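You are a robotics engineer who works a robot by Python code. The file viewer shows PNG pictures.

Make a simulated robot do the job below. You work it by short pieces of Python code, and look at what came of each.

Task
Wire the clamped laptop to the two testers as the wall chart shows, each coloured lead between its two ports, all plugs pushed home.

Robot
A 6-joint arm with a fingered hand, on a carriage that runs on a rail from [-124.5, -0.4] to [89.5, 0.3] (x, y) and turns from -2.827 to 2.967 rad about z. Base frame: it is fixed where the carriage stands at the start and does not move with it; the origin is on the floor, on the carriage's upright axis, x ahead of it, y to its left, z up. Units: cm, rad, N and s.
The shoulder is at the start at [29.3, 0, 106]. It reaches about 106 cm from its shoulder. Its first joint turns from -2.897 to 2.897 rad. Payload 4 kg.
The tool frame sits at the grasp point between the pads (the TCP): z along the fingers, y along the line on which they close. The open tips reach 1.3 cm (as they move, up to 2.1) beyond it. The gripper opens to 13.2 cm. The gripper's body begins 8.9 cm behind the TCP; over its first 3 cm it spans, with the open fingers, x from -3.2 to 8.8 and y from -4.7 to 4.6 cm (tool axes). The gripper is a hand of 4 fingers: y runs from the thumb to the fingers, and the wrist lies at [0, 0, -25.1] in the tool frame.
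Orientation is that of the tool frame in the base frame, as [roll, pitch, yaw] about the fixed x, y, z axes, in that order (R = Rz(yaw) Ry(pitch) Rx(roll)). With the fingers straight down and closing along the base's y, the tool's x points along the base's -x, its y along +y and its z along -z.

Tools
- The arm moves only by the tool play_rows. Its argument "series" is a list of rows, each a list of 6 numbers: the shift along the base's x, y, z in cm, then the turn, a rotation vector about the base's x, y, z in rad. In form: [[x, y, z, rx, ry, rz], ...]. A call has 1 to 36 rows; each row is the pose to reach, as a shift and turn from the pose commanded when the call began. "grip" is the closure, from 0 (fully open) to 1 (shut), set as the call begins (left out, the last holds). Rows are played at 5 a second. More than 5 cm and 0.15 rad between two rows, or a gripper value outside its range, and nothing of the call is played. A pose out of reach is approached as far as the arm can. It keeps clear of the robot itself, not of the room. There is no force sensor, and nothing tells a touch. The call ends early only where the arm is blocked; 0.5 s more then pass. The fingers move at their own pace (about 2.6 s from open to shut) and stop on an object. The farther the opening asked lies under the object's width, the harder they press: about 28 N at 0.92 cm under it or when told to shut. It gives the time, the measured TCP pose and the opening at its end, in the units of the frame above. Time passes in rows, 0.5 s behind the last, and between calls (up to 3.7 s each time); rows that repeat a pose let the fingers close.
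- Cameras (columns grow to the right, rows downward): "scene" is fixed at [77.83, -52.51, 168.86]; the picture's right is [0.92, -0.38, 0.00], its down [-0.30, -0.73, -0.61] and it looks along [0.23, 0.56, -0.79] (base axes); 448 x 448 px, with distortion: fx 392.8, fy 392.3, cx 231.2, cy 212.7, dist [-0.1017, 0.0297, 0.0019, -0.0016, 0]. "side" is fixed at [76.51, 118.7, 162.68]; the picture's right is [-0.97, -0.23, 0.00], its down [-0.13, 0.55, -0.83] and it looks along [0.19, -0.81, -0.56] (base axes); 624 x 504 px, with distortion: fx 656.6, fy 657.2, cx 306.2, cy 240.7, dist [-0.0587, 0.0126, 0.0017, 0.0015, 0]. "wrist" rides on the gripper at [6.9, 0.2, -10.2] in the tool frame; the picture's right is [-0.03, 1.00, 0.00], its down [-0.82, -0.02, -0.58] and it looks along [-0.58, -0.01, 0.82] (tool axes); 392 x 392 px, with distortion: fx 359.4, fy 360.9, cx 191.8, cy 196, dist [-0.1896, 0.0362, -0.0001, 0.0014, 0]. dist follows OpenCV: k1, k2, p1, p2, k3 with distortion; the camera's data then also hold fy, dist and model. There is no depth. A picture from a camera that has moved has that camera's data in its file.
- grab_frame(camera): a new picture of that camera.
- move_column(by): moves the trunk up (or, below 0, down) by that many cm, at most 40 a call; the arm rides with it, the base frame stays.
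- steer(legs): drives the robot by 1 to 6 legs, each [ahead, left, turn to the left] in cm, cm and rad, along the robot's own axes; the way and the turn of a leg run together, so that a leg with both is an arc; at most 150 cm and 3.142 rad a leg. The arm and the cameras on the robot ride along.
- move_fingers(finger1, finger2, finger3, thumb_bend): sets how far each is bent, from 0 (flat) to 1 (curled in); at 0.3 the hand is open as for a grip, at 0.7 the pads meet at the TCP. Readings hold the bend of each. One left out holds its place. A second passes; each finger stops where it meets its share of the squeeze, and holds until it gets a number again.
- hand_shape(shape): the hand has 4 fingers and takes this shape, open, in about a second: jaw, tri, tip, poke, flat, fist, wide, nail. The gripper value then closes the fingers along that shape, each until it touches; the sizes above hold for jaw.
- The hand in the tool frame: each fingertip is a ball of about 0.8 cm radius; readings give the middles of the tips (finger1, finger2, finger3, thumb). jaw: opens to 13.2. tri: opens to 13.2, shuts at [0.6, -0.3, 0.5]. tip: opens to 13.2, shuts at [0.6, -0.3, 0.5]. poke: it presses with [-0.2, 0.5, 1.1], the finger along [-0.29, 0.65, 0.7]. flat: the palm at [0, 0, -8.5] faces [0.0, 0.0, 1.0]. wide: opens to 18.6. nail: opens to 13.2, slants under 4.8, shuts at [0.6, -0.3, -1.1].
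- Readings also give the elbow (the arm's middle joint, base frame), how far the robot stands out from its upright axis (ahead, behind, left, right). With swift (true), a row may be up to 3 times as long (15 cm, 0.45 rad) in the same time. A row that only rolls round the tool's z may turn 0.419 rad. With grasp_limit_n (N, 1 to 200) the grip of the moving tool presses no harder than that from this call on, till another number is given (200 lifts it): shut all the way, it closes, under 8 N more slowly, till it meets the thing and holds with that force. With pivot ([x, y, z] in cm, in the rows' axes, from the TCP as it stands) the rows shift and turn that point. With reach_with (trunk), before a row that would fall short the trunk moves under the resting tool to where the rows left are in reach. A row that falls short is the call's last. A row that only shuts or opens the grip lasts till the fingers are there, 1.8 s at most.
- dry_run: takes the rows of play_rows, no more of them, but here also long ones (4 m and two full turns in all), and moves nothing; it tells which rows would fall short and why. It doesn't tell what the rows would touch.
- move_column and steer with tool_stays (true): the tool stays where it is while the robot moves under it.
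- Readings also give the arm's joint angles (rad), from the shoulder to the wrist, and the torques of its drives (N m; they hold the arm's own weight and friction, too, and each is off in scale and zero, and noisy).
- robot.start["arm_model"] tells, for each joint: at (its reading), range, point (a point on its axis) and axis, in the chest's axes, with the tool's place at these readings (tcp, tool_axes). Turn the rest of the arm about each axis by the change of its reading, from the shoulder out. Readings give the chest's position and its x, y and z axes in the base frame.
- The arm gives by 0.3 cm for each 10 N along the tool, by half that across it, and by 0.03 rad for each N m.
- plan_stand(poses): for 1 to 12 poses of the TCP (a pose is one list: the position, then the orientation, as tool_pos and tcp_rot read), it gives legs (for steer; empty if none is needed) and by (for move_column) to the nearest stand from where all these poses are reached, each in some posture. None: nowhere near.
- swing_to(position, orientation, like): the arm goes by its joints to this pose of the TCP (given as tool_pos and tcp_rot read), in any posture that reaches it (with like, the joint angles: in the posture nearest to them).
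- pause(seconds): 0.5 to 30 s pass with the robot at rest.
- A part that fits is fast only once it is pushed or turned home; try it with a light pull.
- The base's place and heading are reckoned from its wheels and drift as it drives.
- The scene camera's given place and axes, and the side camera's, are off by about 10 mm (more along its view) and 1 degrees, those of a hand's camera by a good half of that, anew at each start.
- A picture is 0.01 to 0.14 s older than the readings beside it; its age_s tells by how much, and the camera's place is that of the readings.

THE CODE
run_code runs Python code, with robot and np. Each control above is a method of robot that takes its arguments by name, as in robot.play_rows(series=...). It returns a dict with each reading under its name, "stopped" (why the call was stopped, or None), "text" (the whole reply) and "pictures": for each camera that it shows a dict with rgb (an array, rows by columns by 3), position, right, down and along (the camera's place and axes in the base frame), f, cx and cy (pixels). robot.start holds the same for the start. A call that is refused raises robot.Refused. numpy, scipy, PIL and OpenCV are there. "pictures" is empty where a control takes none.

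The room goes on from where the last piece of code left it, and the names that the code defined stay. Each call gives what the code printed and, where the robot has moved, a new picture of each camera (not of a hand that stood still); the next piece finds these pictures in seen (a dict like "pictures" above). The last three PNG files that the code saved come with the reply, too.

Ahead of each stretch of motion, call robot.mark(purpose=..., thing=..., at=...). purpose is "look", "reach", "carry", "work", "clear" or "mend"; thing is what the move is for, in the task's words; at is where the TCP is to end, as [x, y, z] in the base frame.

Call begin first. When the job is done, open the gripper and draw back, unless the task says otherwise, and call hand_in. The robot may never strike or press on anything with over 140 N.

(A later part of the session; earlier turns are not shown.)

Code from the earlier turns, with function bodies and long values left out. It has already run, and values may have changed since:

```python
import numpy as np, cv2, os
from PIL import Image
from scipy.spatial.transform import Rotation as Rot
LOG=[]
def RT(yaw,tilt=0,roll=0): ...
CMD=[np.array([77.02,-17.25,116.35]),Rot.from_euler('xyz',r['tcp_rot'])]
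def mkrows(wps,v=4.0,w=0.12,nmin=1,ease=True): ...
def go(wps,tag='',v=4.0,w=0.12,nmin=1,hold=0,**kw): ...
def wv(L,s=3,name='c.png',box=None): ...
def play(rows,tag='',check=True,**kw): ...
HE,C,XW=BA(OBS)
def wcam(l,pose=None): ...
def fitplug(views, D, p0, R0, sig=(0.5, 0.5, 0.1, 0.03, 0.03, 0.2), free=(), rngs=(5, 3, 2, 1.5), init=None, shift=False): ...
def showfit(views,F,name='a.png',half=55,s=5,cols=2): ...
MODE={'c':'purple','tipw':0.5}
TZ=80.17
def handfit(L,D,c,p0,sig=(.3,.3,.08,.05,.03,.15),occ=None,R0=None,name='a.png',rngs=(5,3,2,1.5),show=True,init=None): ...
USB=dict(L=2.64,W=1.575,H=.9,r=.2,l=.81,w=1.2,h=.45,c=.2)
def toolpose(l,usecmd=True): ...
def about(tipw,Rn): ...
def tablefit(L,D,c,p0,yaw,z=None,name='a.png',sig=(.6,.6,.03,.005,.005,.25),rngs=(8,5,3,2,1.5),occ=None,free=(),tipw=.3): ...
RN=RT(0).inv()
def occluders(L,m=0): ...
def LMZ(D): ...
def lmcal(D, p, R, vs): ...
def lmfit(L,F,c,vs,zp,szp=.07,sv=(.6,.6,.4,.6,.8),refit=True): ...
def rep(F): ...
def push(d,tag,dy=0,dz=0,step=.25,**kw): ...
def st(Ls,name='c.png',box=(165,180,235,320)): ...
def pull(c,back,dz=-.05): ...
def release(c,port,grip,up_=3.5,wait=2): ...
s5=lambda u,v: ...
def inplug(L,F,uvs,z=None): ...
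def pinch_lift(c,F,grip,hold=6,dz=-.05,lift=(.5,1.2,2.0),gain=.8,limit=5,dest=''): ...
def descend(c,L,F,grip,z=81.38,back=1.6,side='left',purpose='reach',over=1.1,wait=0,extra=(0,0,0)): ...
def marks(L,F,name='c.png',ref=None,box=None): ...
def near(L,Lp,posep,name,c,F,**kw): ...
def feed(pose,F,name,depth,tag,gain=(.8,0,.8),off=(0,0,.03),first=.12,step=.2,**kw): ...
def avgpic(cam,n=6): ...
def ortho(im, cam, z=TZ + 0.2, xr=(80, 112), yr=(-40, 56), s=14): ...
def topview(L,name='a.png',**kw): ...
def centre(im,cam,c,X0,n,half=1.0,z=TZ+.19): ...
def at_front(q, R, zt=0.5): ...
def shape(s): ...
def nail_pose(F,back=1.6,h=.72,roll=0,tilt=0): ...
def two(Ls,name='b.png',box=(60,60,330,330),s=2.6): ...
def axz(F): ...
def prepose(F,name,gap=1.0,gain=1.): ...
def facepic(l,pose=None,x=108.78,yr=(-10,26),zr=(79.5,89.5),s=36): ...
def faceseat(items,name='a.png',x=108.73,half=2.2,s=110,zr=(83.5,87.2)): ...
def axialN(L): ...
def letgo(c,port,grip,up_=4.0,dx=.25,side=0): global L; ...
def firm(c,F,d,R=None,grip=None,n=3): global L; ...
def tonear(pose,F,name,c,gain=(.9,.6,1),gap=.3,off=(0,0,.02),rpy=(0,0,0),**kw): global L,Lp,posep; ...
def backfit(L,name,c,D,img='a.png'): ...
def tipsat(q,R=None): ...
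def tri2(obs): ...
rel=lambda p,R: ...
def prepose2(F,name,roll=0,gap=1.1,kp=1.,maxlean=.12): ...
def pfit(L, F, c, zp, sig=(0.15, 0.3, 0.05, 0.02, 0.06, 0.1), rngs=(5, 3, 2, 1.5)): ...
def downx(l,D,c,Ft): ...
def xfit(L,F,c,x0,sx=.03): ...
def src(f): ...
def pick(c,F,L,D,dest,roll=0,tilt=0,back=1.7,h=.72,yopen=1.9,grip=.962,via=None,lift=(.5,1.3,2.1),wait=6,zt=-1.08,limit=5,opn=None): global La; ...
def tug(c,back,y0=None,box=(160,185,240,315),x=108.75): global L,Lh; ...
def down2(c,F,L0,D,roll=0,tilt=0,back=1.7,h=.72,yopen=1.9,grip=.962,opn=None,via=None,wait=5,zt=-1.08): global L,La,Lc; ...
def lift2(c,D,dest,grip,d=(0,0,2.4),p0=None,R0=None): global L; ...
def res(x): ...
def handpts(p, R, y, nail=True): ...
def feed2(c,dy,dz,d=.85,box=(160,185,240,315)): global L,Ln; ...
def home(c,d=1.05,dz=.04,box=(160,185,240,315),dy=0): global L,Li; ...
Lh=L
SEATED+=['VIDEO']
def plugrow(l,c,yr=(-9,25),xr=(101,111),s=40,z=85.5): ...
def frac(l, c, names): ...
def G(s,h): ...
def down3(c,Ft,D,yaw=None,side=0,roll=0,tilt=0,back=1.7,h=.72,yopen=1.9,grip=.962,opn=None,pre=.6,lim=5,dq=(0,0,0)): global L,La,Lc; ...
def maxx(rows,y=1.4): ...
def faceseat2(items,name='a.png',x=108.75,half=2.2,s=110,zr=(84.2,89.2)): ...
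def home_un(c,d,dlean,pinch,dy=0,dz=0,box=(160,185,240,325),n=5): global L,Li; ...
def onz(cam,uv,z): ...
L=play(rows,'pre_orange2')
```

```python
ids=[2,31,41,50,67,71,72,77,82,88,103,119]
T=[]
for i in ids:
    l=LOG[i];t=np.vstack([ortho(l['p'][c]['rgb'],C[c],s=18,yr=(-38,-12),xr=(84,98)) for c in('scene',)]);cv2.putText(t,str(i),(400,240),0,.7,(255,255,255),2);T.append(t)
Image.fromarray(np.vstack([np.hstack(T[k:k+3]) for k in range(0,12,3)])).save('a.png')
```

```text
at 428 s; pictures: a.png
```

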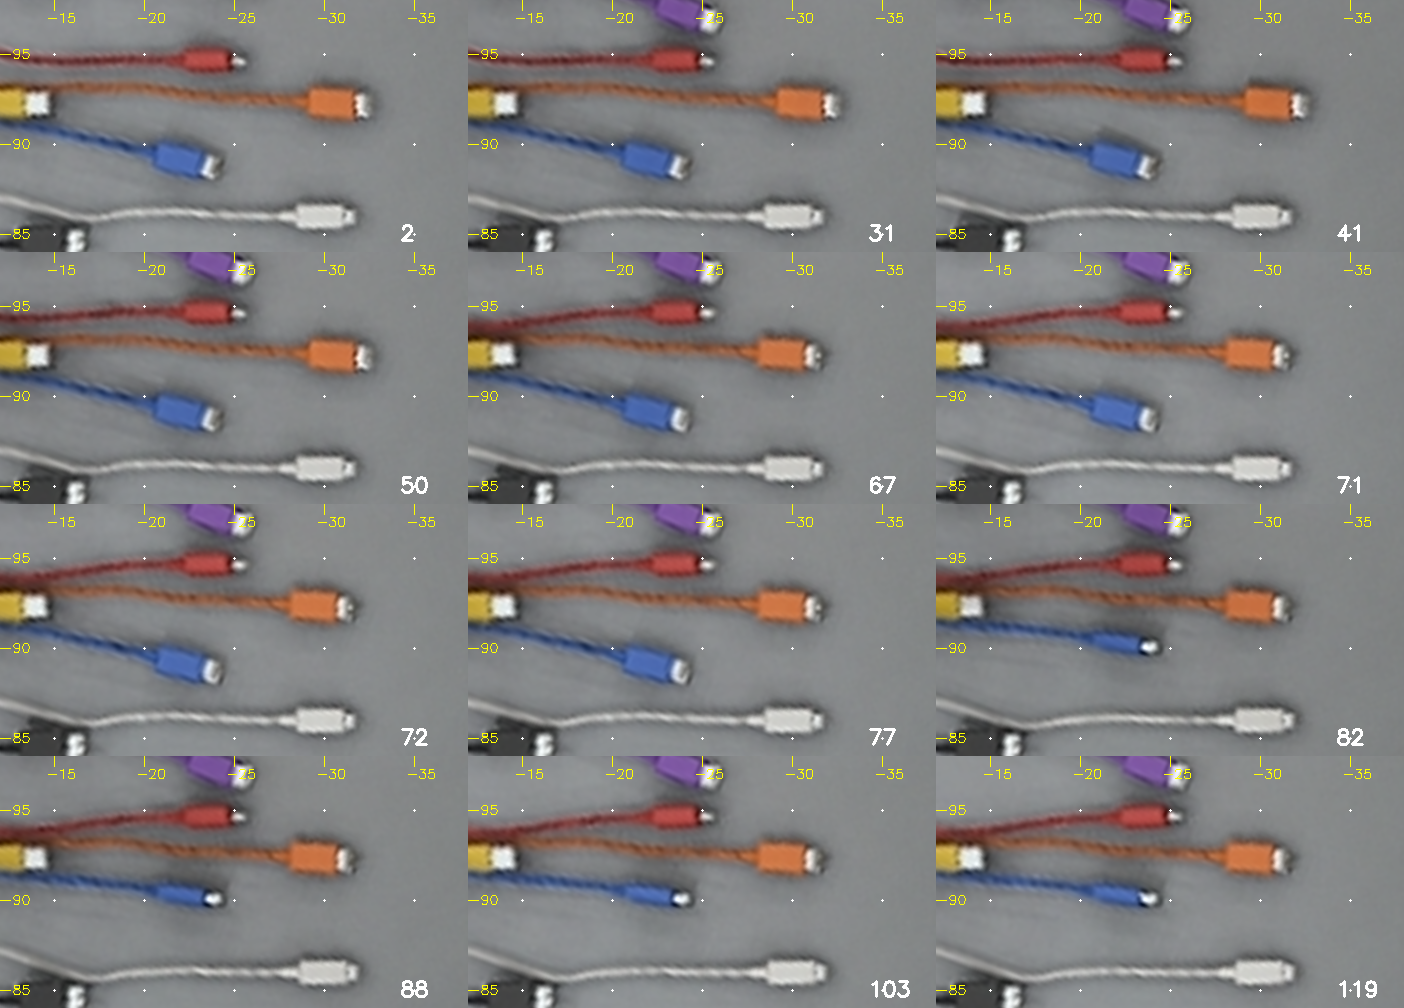

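```python
yaw=-1.73;R=RT(yaw,0,.03);g=at_front([89.95,-21.9,TZ+3.7],R,-1.08)
wps=[([100,-16.6,89.6],RT(-.35)),([93.5,-19.6,88],RT(-1.2,0,.02)),(g+[.3,0,1.6],R),(g,R)]
rows=mkrows(wps,v=3,w=.14);print(maxx(rows,1.8),g)
robot.mark(purpose='reach',thing='blue lead, free plug',at=(g+[0,0,-2.]).tolist())
L=play(rows,'hover_blue2',grip=.81)
USBN=dict(USB,W=USB['H'],H=USB['W'],w=USB['h'],h=USB['w'])
Ft=tablefit(L,USBN,'blue',[90.2,-23.65],yaw);wv(L)
```

```text
[105.5 104.7 103.8 103.  102.2 101.5 100.9 100.2  99.5 100.1  99.5  98.8  98.   97.2  96.7  96.2  95.8  95.7] [ 90.267 -20.128  82.79 ]
{'stopped': None, 'time': 432.3, 'tool_pos': [90.33, -20.02, 82.75], 'tcp_rot': [3.113, 0.003, 1.413], 'width': 2.39, 'bend': [0.68, 0.68, 0.68, 0.52], 'fingertips': [[1.77, 1.98, -1.13], [-1.78, 2.15, -1.12], [-1.85, -1.99, -1.11], [1.91, -1.99, -1.04]], 'joint angles': [0.494, 0.51, 0.0, 2.238, 0.024, 0.365, -0.358], 'joint torques': [-0.29, -17.32, 0.04, -7.36, 0.02, -0.06, 0.08]}
cmd [ 90.267 -20.128  82.79 ] meas-cmd [ 0.063  0.108 -0.04 ] [-0.003, 0.002, 0.001] log 201
{'L': 2.64, 'W': 0.9, 'H': 1.575, 'r': 0.2, 'l': 0.81, 'w': 0.45, 'h': 1.2, 'c': 0.2} p [ 90.147 -23.64   80.96 ] rpy [ 0.002 -0.    -1.721] sd [0.032 0.012 0.029 0.005 0.005 0.007] rms 0.27
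at 432 s; pictures: scene, wrist, side, a.png, c.png
```

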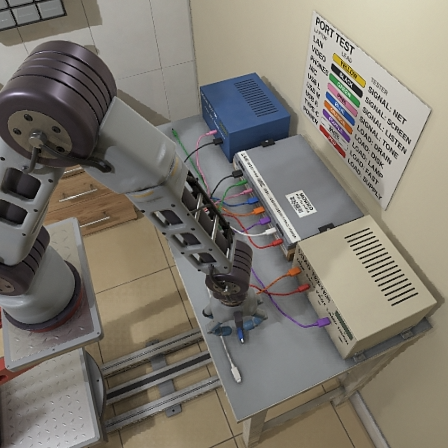

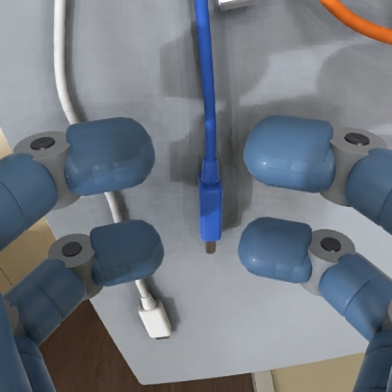

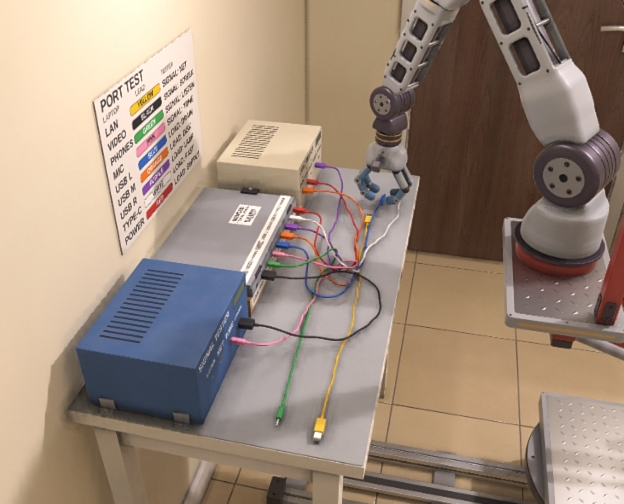

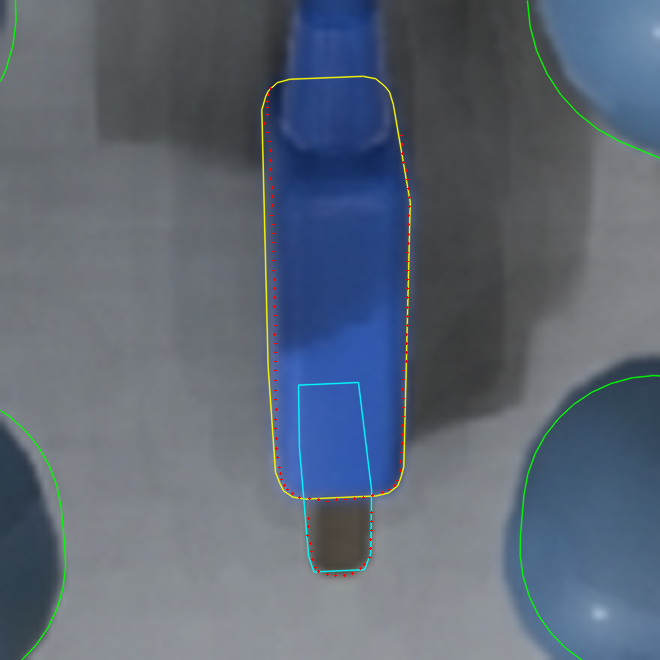

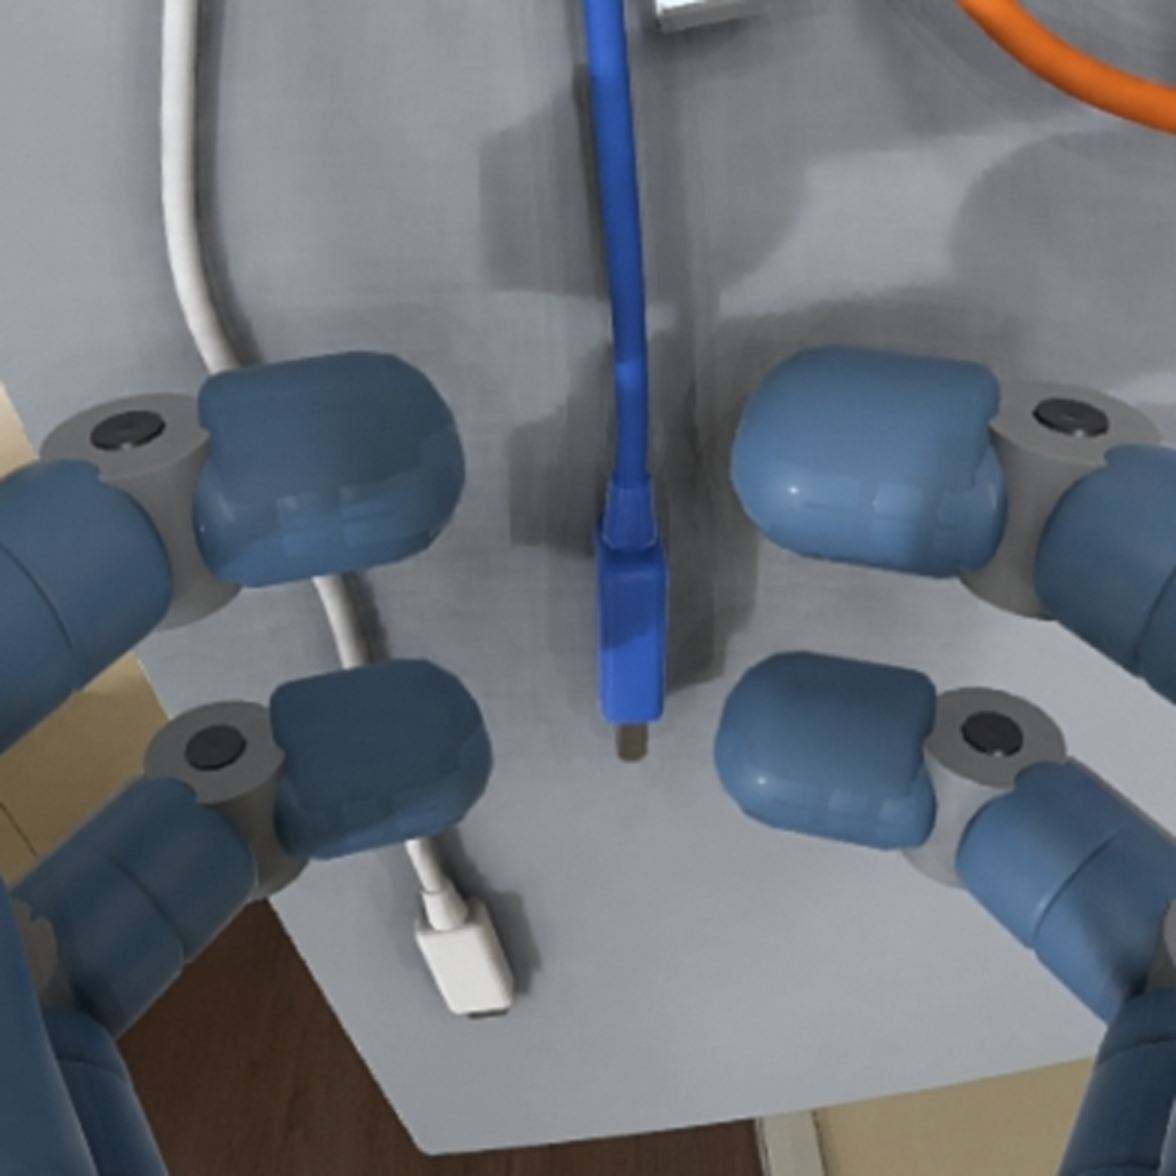

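```python
yaw=Ft['yaw'];R=RT(yaw,0,.03);n=np.array([-np.sin(yaw),np.cos(yaw),0]);d=np.array([np.cos(yaw),np.sin(yaw),0])
q=Ft['p']-1.55*d;q[2]=TZ+1.70;e=CMD[0]-toolpose(L)[0];e[2]=0
g0=at_front(q-.5*n,R,-1.08)+.5*e;g1=g0-1.65*n
robot.mark(purpose='work',thing='blue free plug: tip it flat',at=g1.tolist())
La=L
L=go([(g0+[0,0,.5],R),(g0-.15*n,R),(g1,R)],'tip_blue',v=.55,nmin=3)
two([La,L]);wv(L,'a.png') if False else wv(L)
```

```text
{'stopped': None, 'time': 434.3, 'tool_pos': [88.59, -20.04, 80.84], 'tcp_rot': [3.112, 0.002, 1.423], 'width': 2.39, 'bend': [0.68, 0.68, 0.68, 0.52], 'fingertips': [[1.77, 1.98, -1.13], [-1.78, 2.15, -1.12], [-1.85, -1.99, -1.11], [1.91, -1.99, -1.04]], 'joint angles': [0.511, 0.538, 0.0, 2.285, 0.035, 0.291, -0.396], 'joint torques': [-0.24, -17.35, -0.18, -6.07, 0.05, -0.13, 0.02]}
cmd [ 88.579 -20.058  80.79 ] meas-cmd [0.011 0.018 0.05 ] [-0.002, 0.001, 0.002] log 202
at 434 s; pictures: scene, wrist, side, b.png, c.png
```

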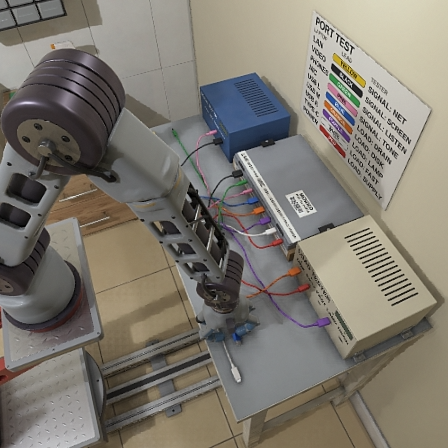

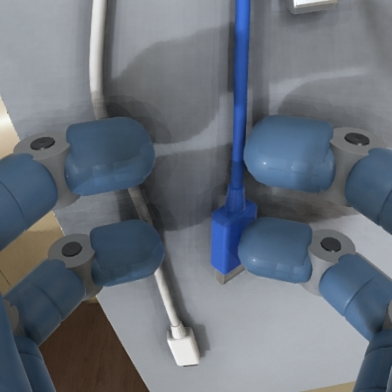

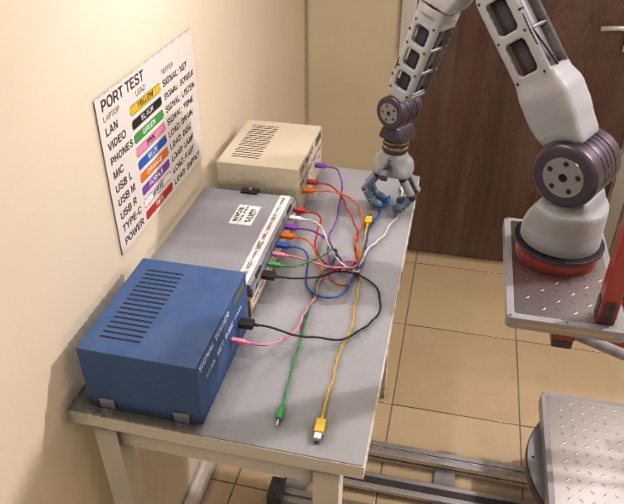

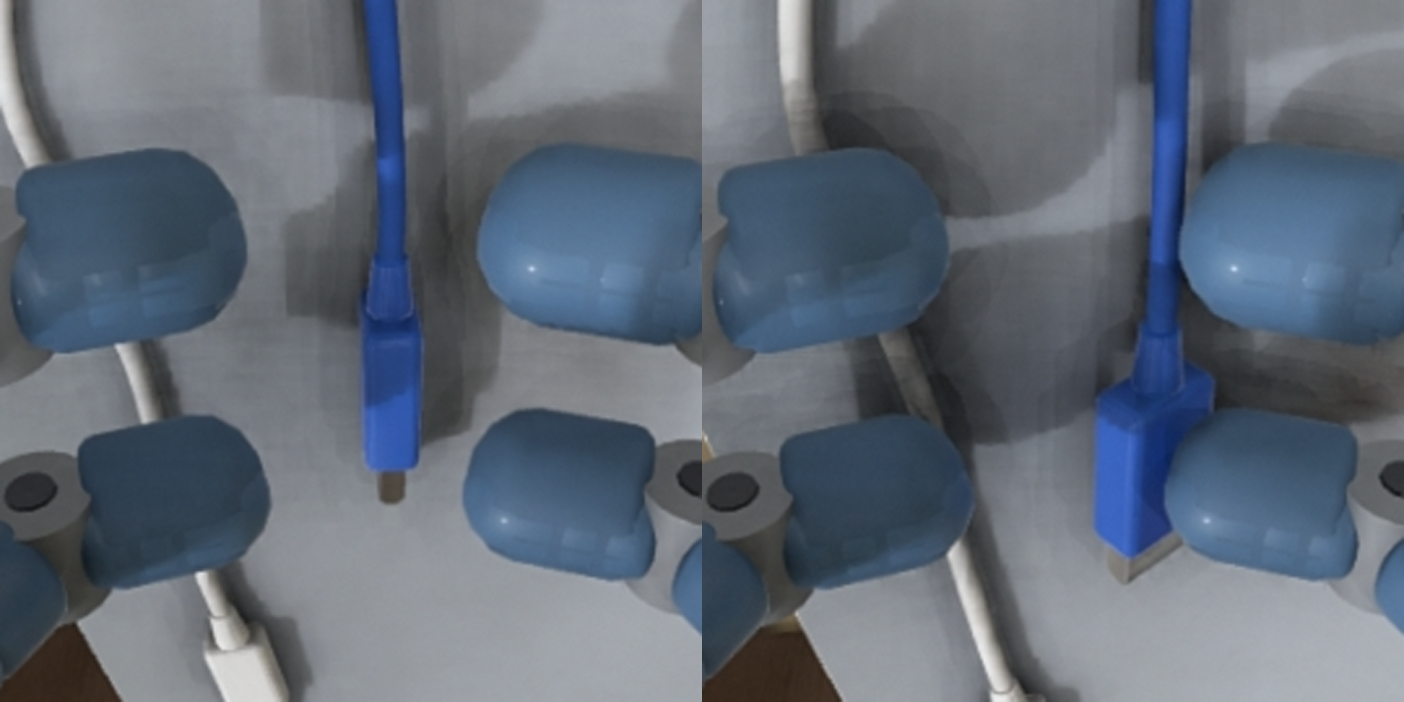

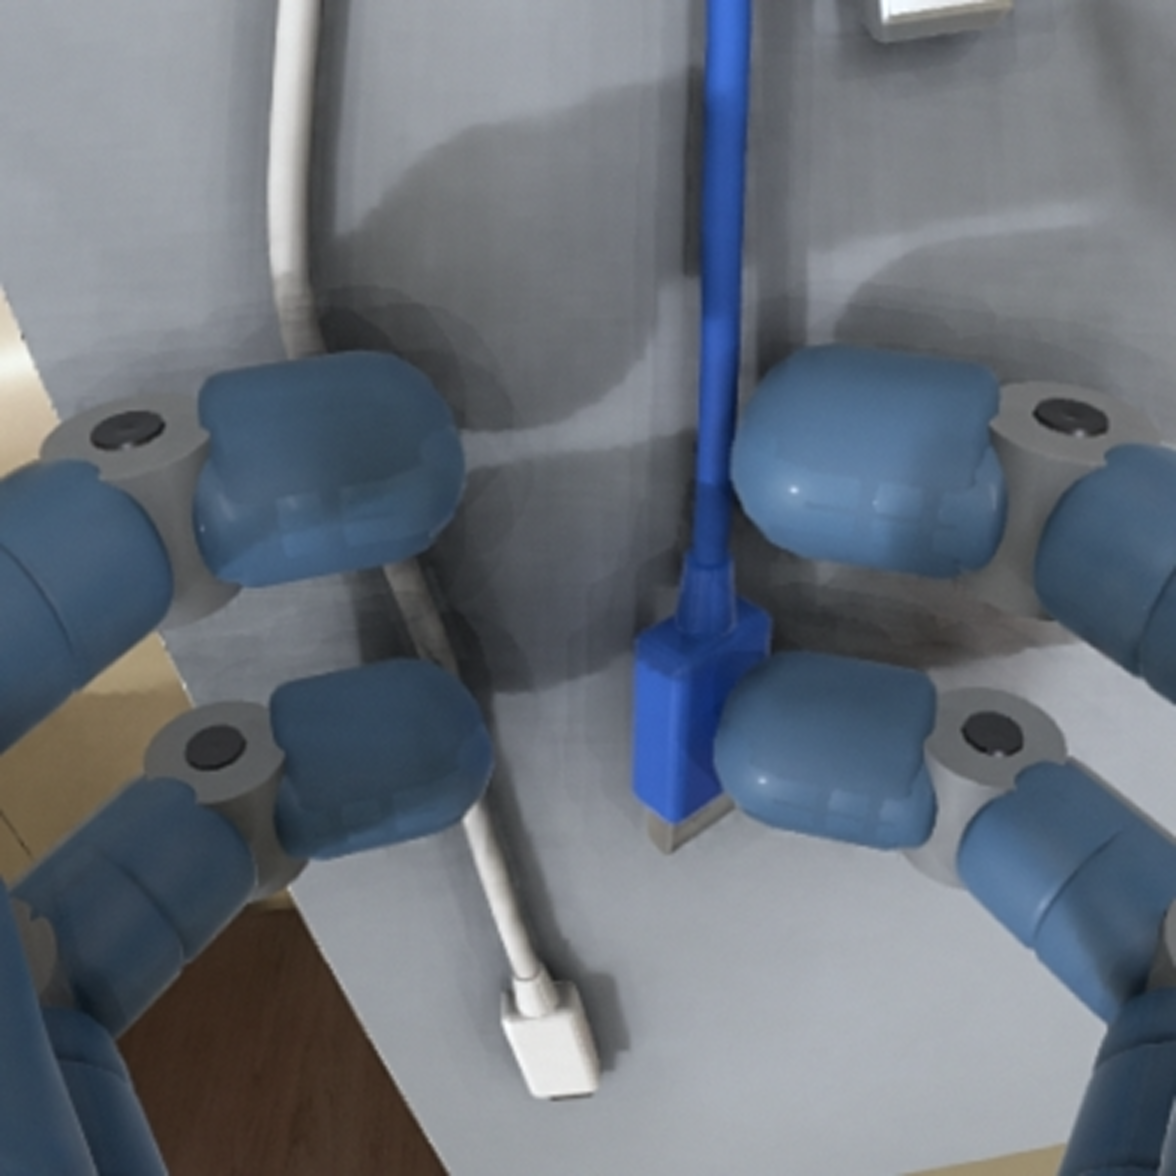

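```python
MODE['c']='blue';MODE['tipw']=.3
vs=[(L['p']['wrist']['rgb'],wcam(L),occluders(L))]
p0=Ft['p']-.62*n;p0[2]=TZ+.8
Fb=fitplug(vs,USB,p0,Rot.from_euler('z',yaw)*Rot.from_euler('x',-.75),sig=(.4,.4,.06,.3,.03,.15),rngs=(8,5,3,2,1.5));rep(Fb);showfit(vs,Fb,'a.png',half=55,s=6)
p,Rm=toolpose(L);tips=p+Rm.apply(np.array(L['r']['fingertips']));print(tips, (tips-Ft['p'])@n,(Fb['p']-Ft['p'])@n,(tips-Fb['p'])@d)
```

```text
{'L': 2.64, 'W': 1.575, 'H': 0.9, 'r': 0.2, 'l': 0.81, 'w': 1.2, 'h': 0.45, 'c': 0.2} p [ 89.161 -23.402  81.163] rpy [-0.673  0.022 -1.722] sd [0.069 0.046 0.041 0.035 0.012 0.016] rms 0.26
[[ 90.661 -18.494  82.005]
 [ 90.304 -22.03   82.004]
 [ 86.201 -21.488  81.87 ]
 [ 86.759 -17.77   81.795]] [-0.259 -0.084 -4.222 -4.225] -1.0104106859374882 [-5.076 -1.527 -1.451 -5.211]
at 434 s; pictures: a.png
```

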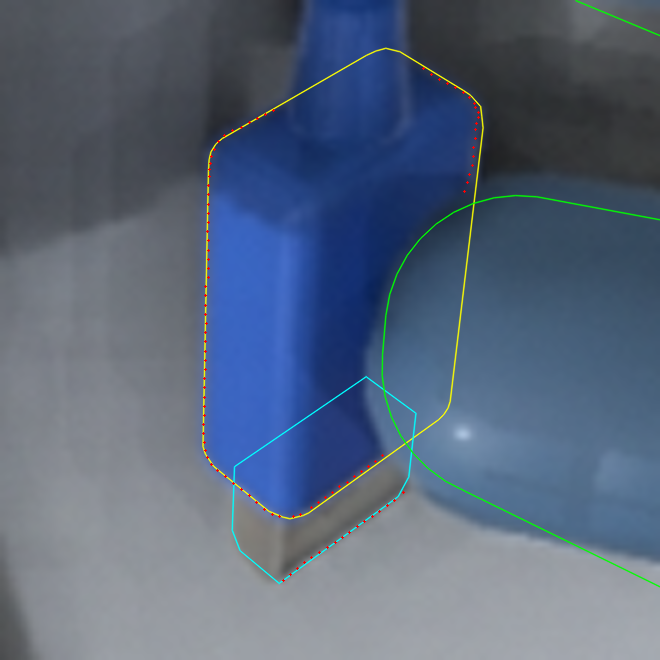

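```python
g2=CMD[0]-1.05*n+[0,0,-.1]
robot.mark(purpose='work',thing='blue free plug: tip it flat',at=g2.tolist())
La=L;L=go([(g2,R)],'flat_blue',v=.4,nmin=3,hold=2)
vs=[(L['p']['wrist']['rgb'],wcam(L),occluders(L))]
p0=Ft['p']-1.45*n;p0[2]=TZ+.5
Fb=fitplug(vs,USB,p0,Rot.from_euler('z',yaw)*Rot.from_euler('x',-.1),sig=(.4,.4,.06,.2,.03,.15),rngs=(8,5,3,2,1.5));rep(Fb);showfit(vs,Fb,'a.png',half=55,s=6);wv(L)
p,Rm=toolpose(L);tips=p+Rm.apply(np.array(L['r']['fingertips']));print(tips, (tips-Ft['p'])@n,(Fb['p']-Ft['p'])@n,(tips-Fb['p'])@d)
```

```text
{'stopped': None, 'time': 435.8, 'tool_pos': [87.51, -19.85, 80.7], 'tcp_rot': [3.112, 0.004, 1.423], 'width': 2.39, 'bend': [0.68, 0.68, 0.68, 0.52], 'fingertips': [[1.77, 1.98, -1.13], [-1.78, 2.15, -1.12], [-1.85, -1.99, -1.11], [1.91, -1.99, -1.04]], 'joint angles': [0.52, 0.531, 0.0, 2.311, 0.037, 0.272, -0.407], 'joint torques': [-0.26, -16.39, -0.31, -5.88, 0.03, -0.03, 0.04]}
cmd [ 87.541 -19.902  80.69 ] meas-cmd [-0.031  0.052  0.01 ] [-0.004, 0.001, 0.002] log 203
{'L': 2.64, 'W': 1.575, 'H': 0.9, 'r': 0.2, 'l': 0.81, 'w': 1.2, 'h': 0.45, 'c': 0.2} p [ 88.767 -23.542  80.684] rpy [-0.161 -0.009 -1.726] sd [0.05  0.016 0.048 0.036 0.015 0.009] rms 0.14
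[[ 89.693 -18.338  81.872]
 [ 89.337 -21.874  81.874]
 [ 85.234 -21.333  81.742]
 [ 85.792 -17.614  81.664]] [-1.239 -1.063 -5.201 -5.205] -1.378801216548854 [-5.284 -1.734 -1.658 -5.417]
at 436 s; pictures: scene, wrist, side, a.png, c.png
```

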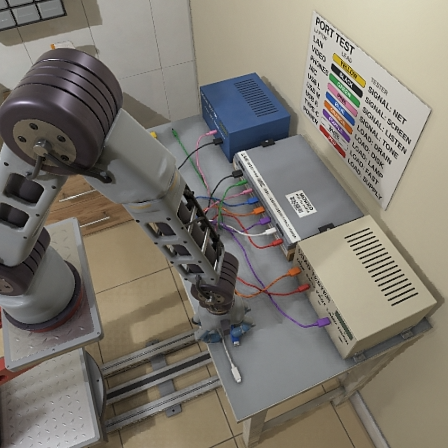

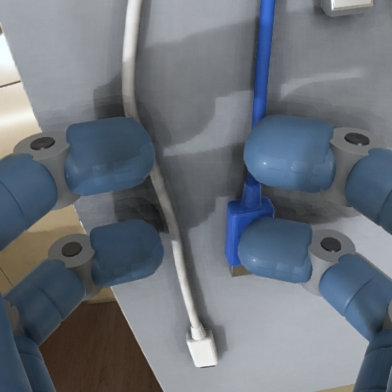

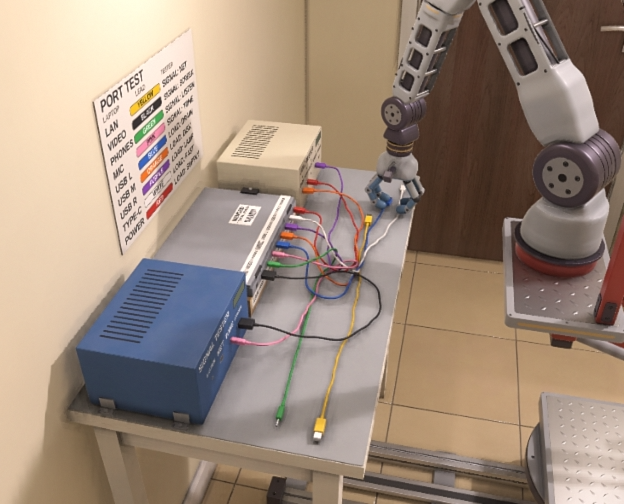

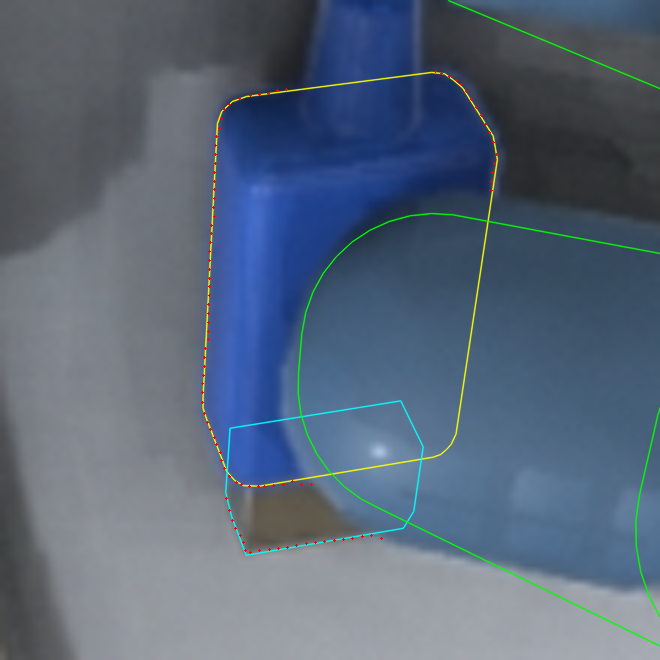

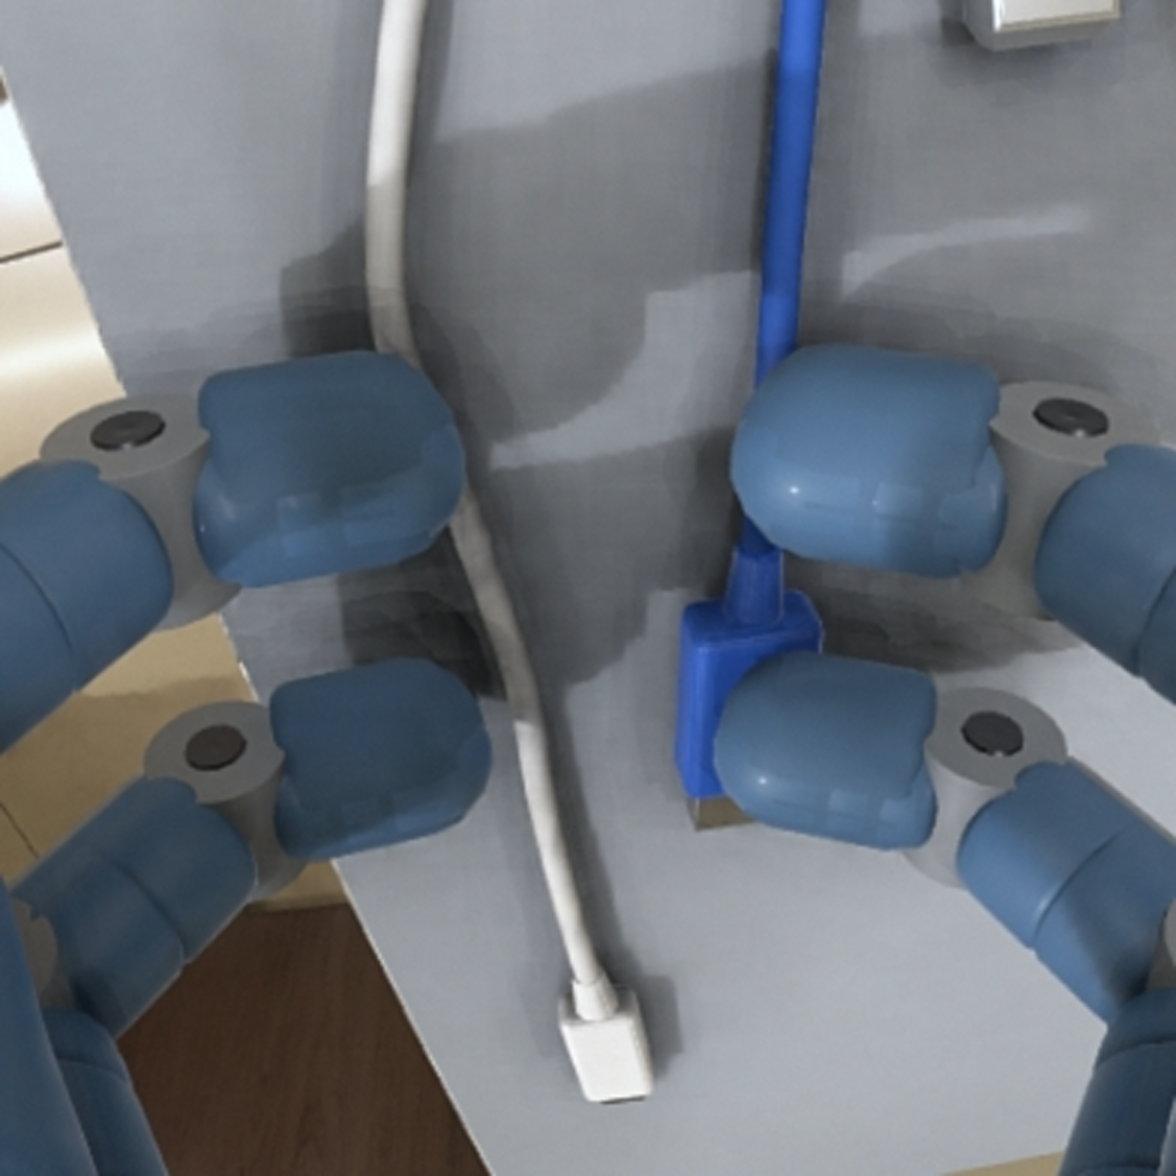

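```python
robot.mark(purpose='reach',thing='blue lead, free plug',at=(CMD[0]+1.69*n+[0,0,-.9]).tolist())
La=L
rows=[list(s*n+[0,0,z])+[0,0,0] for s,z in [(.15,.05),(.55,.06),(1.05,.06),(1.5,.05),(1.7,0),(1.7,-.15),(1.7,-.3)]]
L=play(rows,'roof_blue',grip=.985,grasp_limit_n=200)
vs=[(L['p']['wrist']['rgb'],wcam(L),occluders(L))]
p0=Ft['p']-1.45*n;p0[2]=TZ+.46
Fb=fitplug(vs,USB,p0,Rot.from_euler('z',yaw),sig=(.4,.4,.06,.2,.03,.15),rngs=(8,5,3,2,1.5));rep(Fb);showfit(vs,Fb,'a.png',half=55,s=6);wv(L)
p,Rm=toolpose(L);tips=p+Rm.apply(np.array(L['r']['fingertips']));print(tips, (tips-Ft['p'])@n,(Fb['p']-Ft['p'])@n,(tips-Fb['p'])@d)
```

```text
{'stopped': None, 'time': 437.7, 'tool_pos': [89.24, -20.2, 80.6], 'tcp_rot': [3.112, 0.004, 1.423], 'width': 0.0, 'bend': [0.76, 0.76, 0.76, 0.86], 'fingertips': [[1.79, 0.5, -1.14], [-1.86, 0.45, -1.11], [-1.73, -0.47, -1.25], [1.92, -0.57, -1.12]], 'joint angles': [0.506, 0.552, 0.0, 2.264, 0.028, 0.297, -0.384], 'joint torques': [-0.07, -16.32, 0.05, -5.18, -0.02, -0.23, 0.09]}
cmd [ 89.222 -20.155  80.39 ] meas-cmd [ 0.018 -0.045  0.21 ] [-0.004, 0.001, 0.002] log 204
{'L': 2.64, 'W': 1.575, 'H': 0.9, 'r': 0.2, 'l': 0.81, 'w': 1.2, 'h': 0.45, 'c': 0.2} p [ 88.741 -23.512  80.624] rpy [ 0.002  0.002 -1.717] sd [0.052 0.108 0.052 0.059 0.013 0.047] rms 0.11
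[[ 89.93  -18.4    81.667]
 [ 89.34  -22.003  81.646]
 [ 88.446 -21.737  81.759]
 [ 88.892 -18.113  81.615]] [-0.995 -1.041 -1.965 -2.064] -1.4092006519079159 [-5.232 -1.582 -1.712 -5.361]
at 438 s; pictures: scene, wrist, side, a.png, c.png
```

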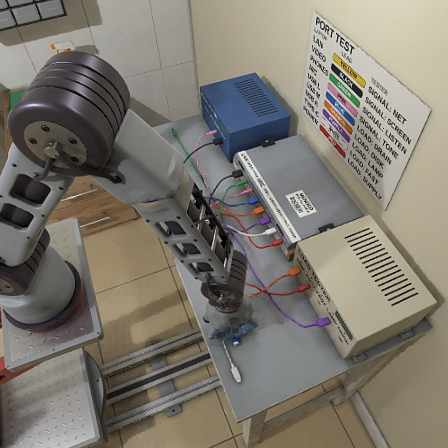

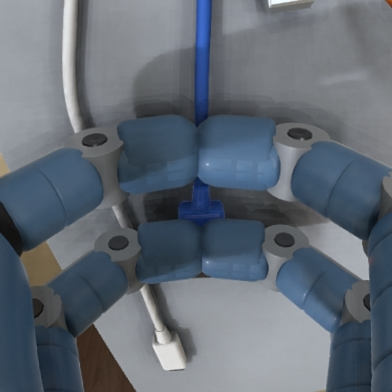

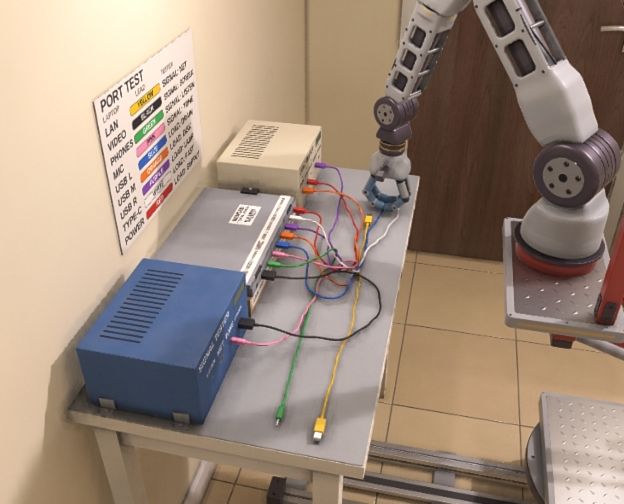

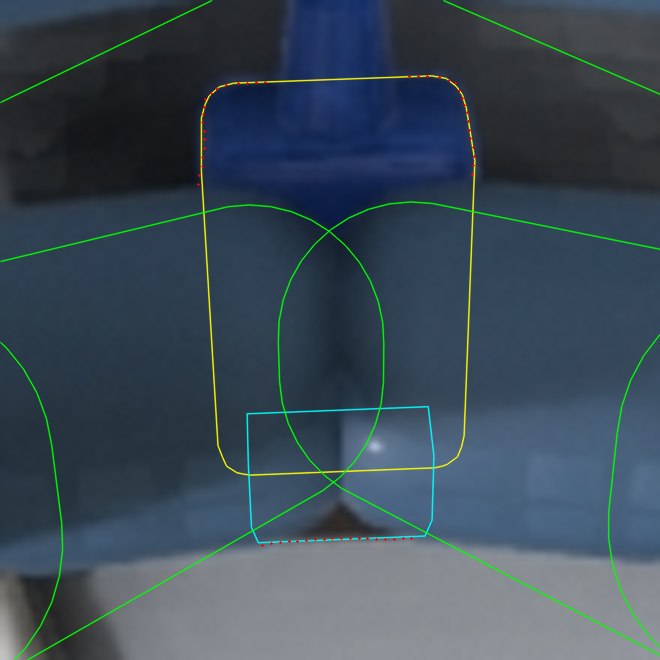

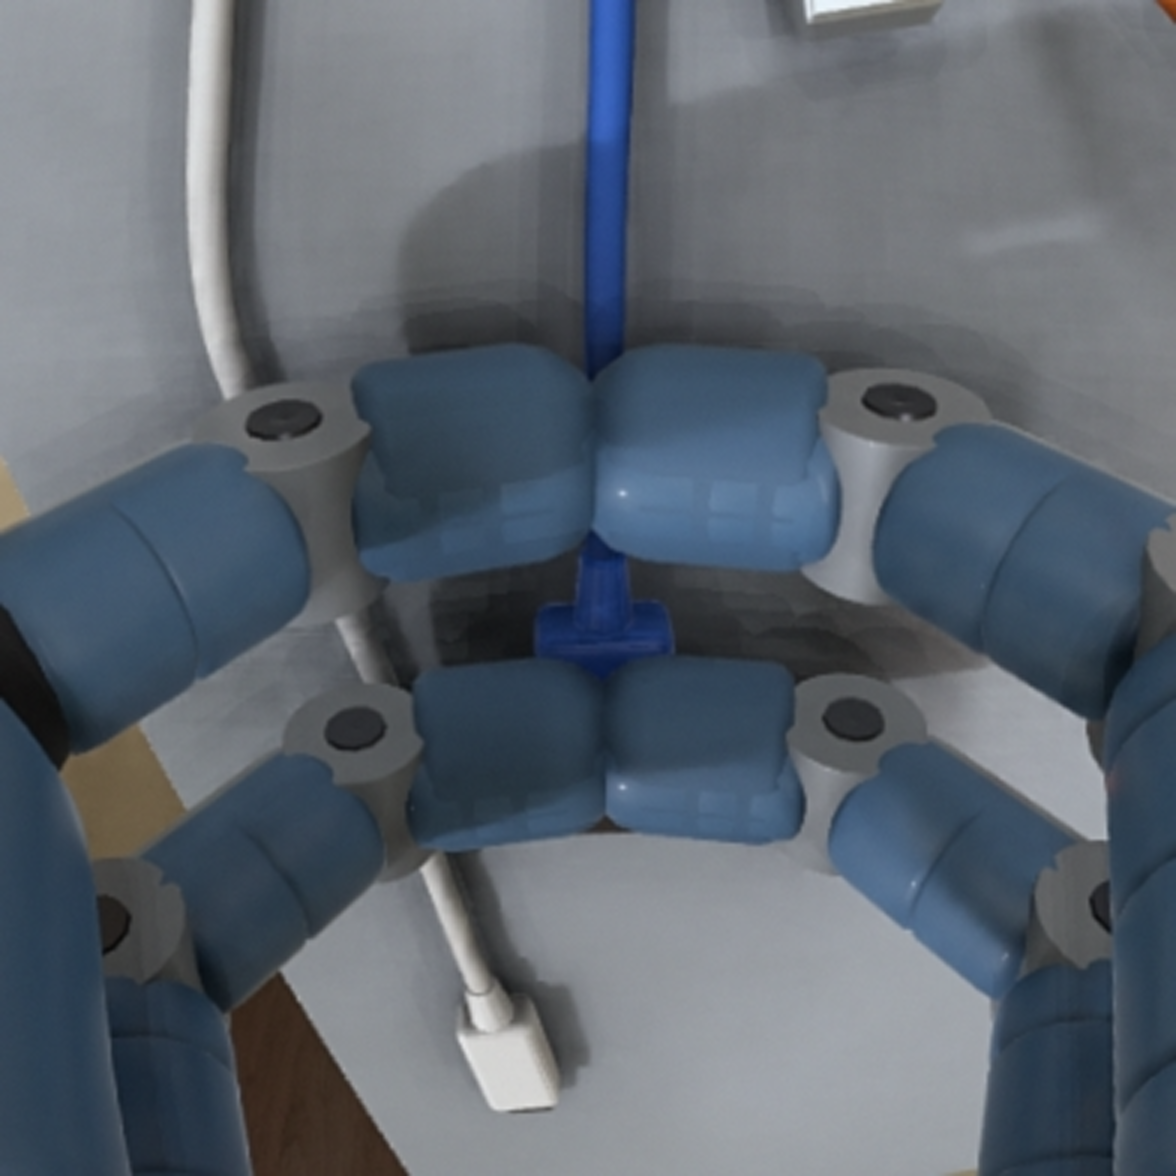

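```python
La=L
rows=[list(s*n+[0,0,z])+[0,0,0] for s,z in [(.03,-.2),(.05,-.4),(.05,-.55),(.05,-.57)]]
Lc=L=play(rows,'round_blue',grip=.915,grasp_limit_n=200);two([La,L]);MODE['tipw']=.2
F=handfit(L,USB,'blue',[-3.5,0,-.78],sig=(.2,.3,.08,.15,.03,.1),occ=occluders(L),R0=RN);print('axis z',axz(F))
```

```text
{'stopped': None, 'time': 439.0, 'tool_pos': [89.34, -20.13, 80.32], 'tcp_rot': [3.111, 0.007, 1.42], 'width': 1.18, 'bend': [0.72, 0.73, 0.74, 0.56], 'fingertips': [[1.8, 1.23, -1.11], [-1.85, 1.23, -1.3], [-1.82, -1.15, -1.27], [1.83, -1.4, -1.13]], 'joint angles': [0.504, 0.559, 0.0, 2.264, 0.016, 0.288, -0.368], 'joint torques': [-0.3, -13.08, -0.15, -3.36, 0.0, 0.07, 0.03]}
cmd [ 89.271 -20.163  79.82 ] meas-cmd [0.069 0.033 0.5  ] [-0.007, 0.0, -0.001] log 205
in hand p [-3.439 -0.023 -0.769] rpy(level hand) [ 0.054 -0.003 -0.   ] sd [0.099 0.178 0.078 0.092 0.03  0.077] rms 0.20
axis z -0.7648116686689462
at 439 s; pictures: scene, wrist, side, b.png, a.png
```

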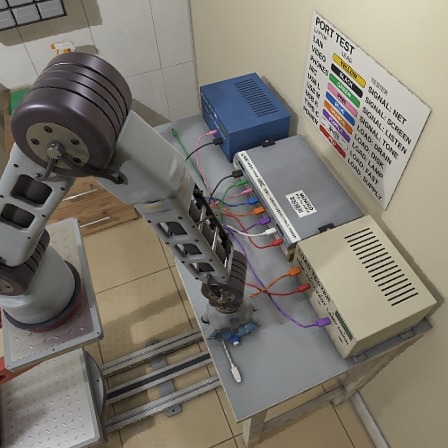

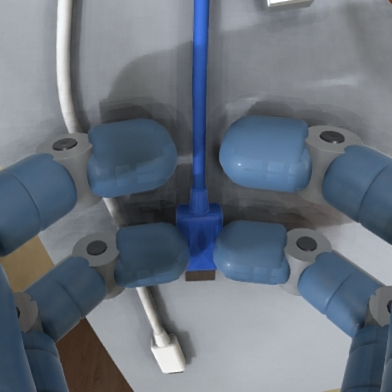

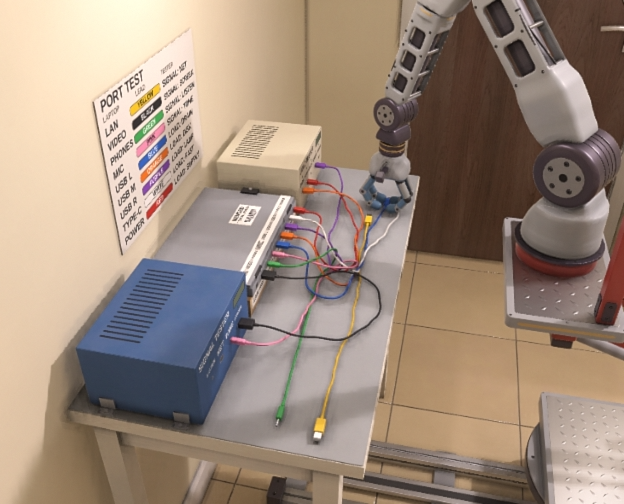

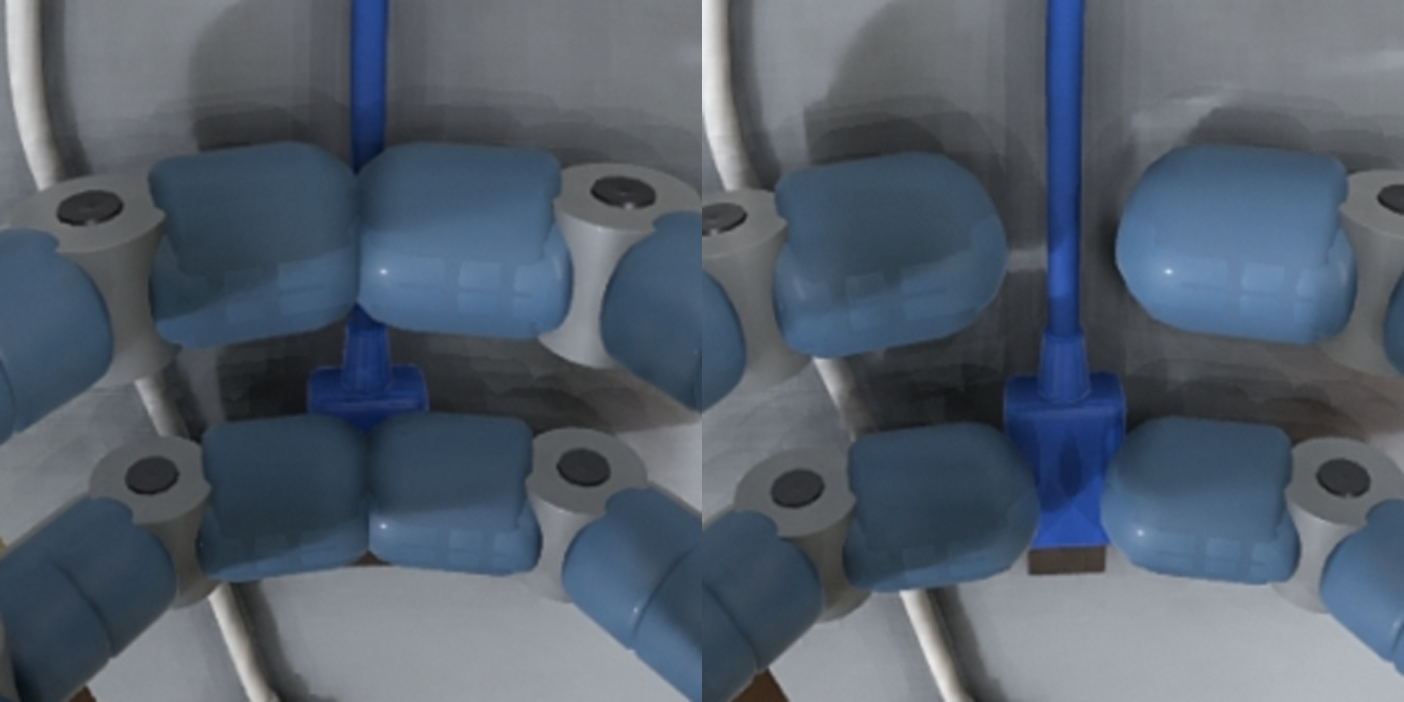

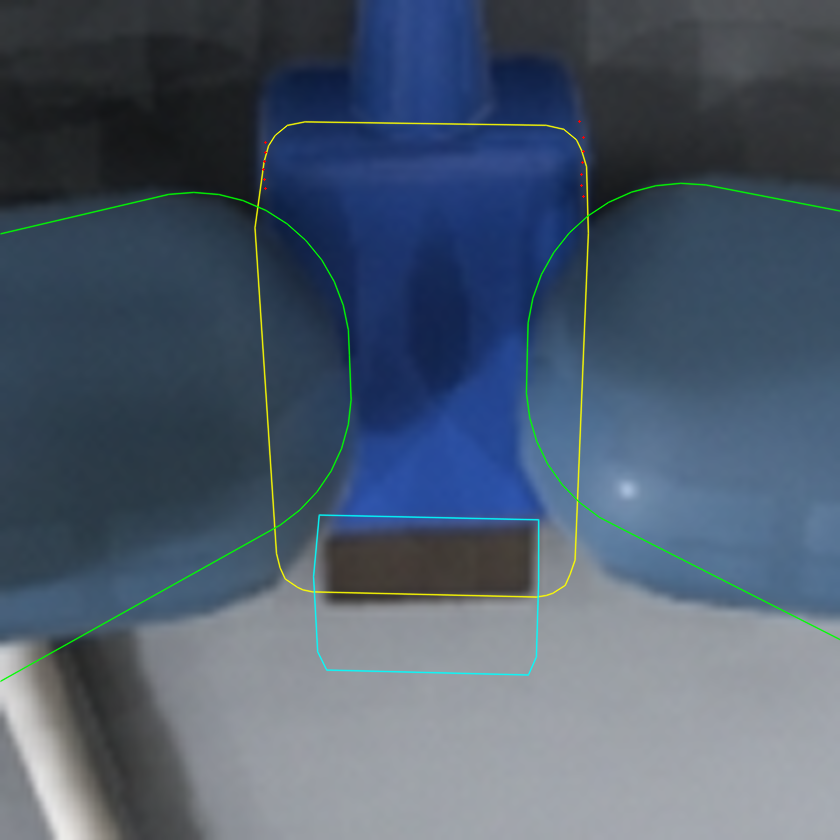

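```python
La=L
L=play([[0,0,.1,0,0,0]],'step_blue',grip=.942)
Lc=L=play([[0,0,0,0,0,0],[0,0,-.06,0,0,0],[0,0,-.12,0,0,0]],'round_blue2',grip=.899);two([La,L]);MODE['tipw']=.2
F=handfit(L,USB,'blue',[-3.5,0,-.78],sig=(.2,.3,.1,.15,.03,.1),occ=occluders(L),R0=RN,rngs=(8,5,3,2,1.5));print('axis z',axz(F))
```

```text
{'stopped': None, 'time': 439.8, 'tool_pos': [89.33, -20.07, 80.17], 'tcp_rot': [3.109, 0.006, 1.42], 'width': 0.65, 'bend': [0.77, 0.77, 0.77, 0.89], 'fingertips': [[1.81, 0.48, -1.5], [-1.86, 0.6, -1.46], [-1.79, -0.64, -1.53], [1.8, -0.82, -1.45]], 'joint angles': [0.503, 0.56, 0.0, 2.265, 0.021, 0.284, -0.374], 'joint torques': [0.17, -15.1, -0.34, -4.77, 0.14, 0.06, 0.04]}
cmd [ 89.271 -20.163  79.92 ] meas-cmd [0.059 0.093 0.25 ] [-0.006, -0.002, -0.001] log 206
{'stopped': None, 'time': 441.1, 'tool_pos': [89.11, -20.03, 79.8], 'tcp_rot': [3.112, 0.004, 1.422], 'width': 1.47, 'bend': [0.72, 0.69, 0.71, 0.57], 'fingertips': [[1.83, 1.43, -1.18], [-1.84, 1.85, -0.88], [-1.73, -1.49, -1.12], [1.83, -1.46, -1.1]], 'joint angles': [0.504, 0.567, 0.0, 2.265, 0.028, 0.279, -0.384], 'joint torques': [0.15, -16.7, -0.05, -6.09, 0.06, -0.11, -0.02]}
cmd [ 89.271 -20.163  79.8  ] meas-cmd [-0.161  0.133 -0.   ] [-0.004, 0.001, 0.001] log 207
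in hand p [-3.556 -0.079 -0.903] rpy(level hand) [-0.197 -0.009 -0.034] sd [0.066 0.01  0.052 0.022 0.018 0.012] rms 0.23
axis z -0.8868639955795109
at 441 s; pictures: scene, wrist, side, b.png, a.png
```

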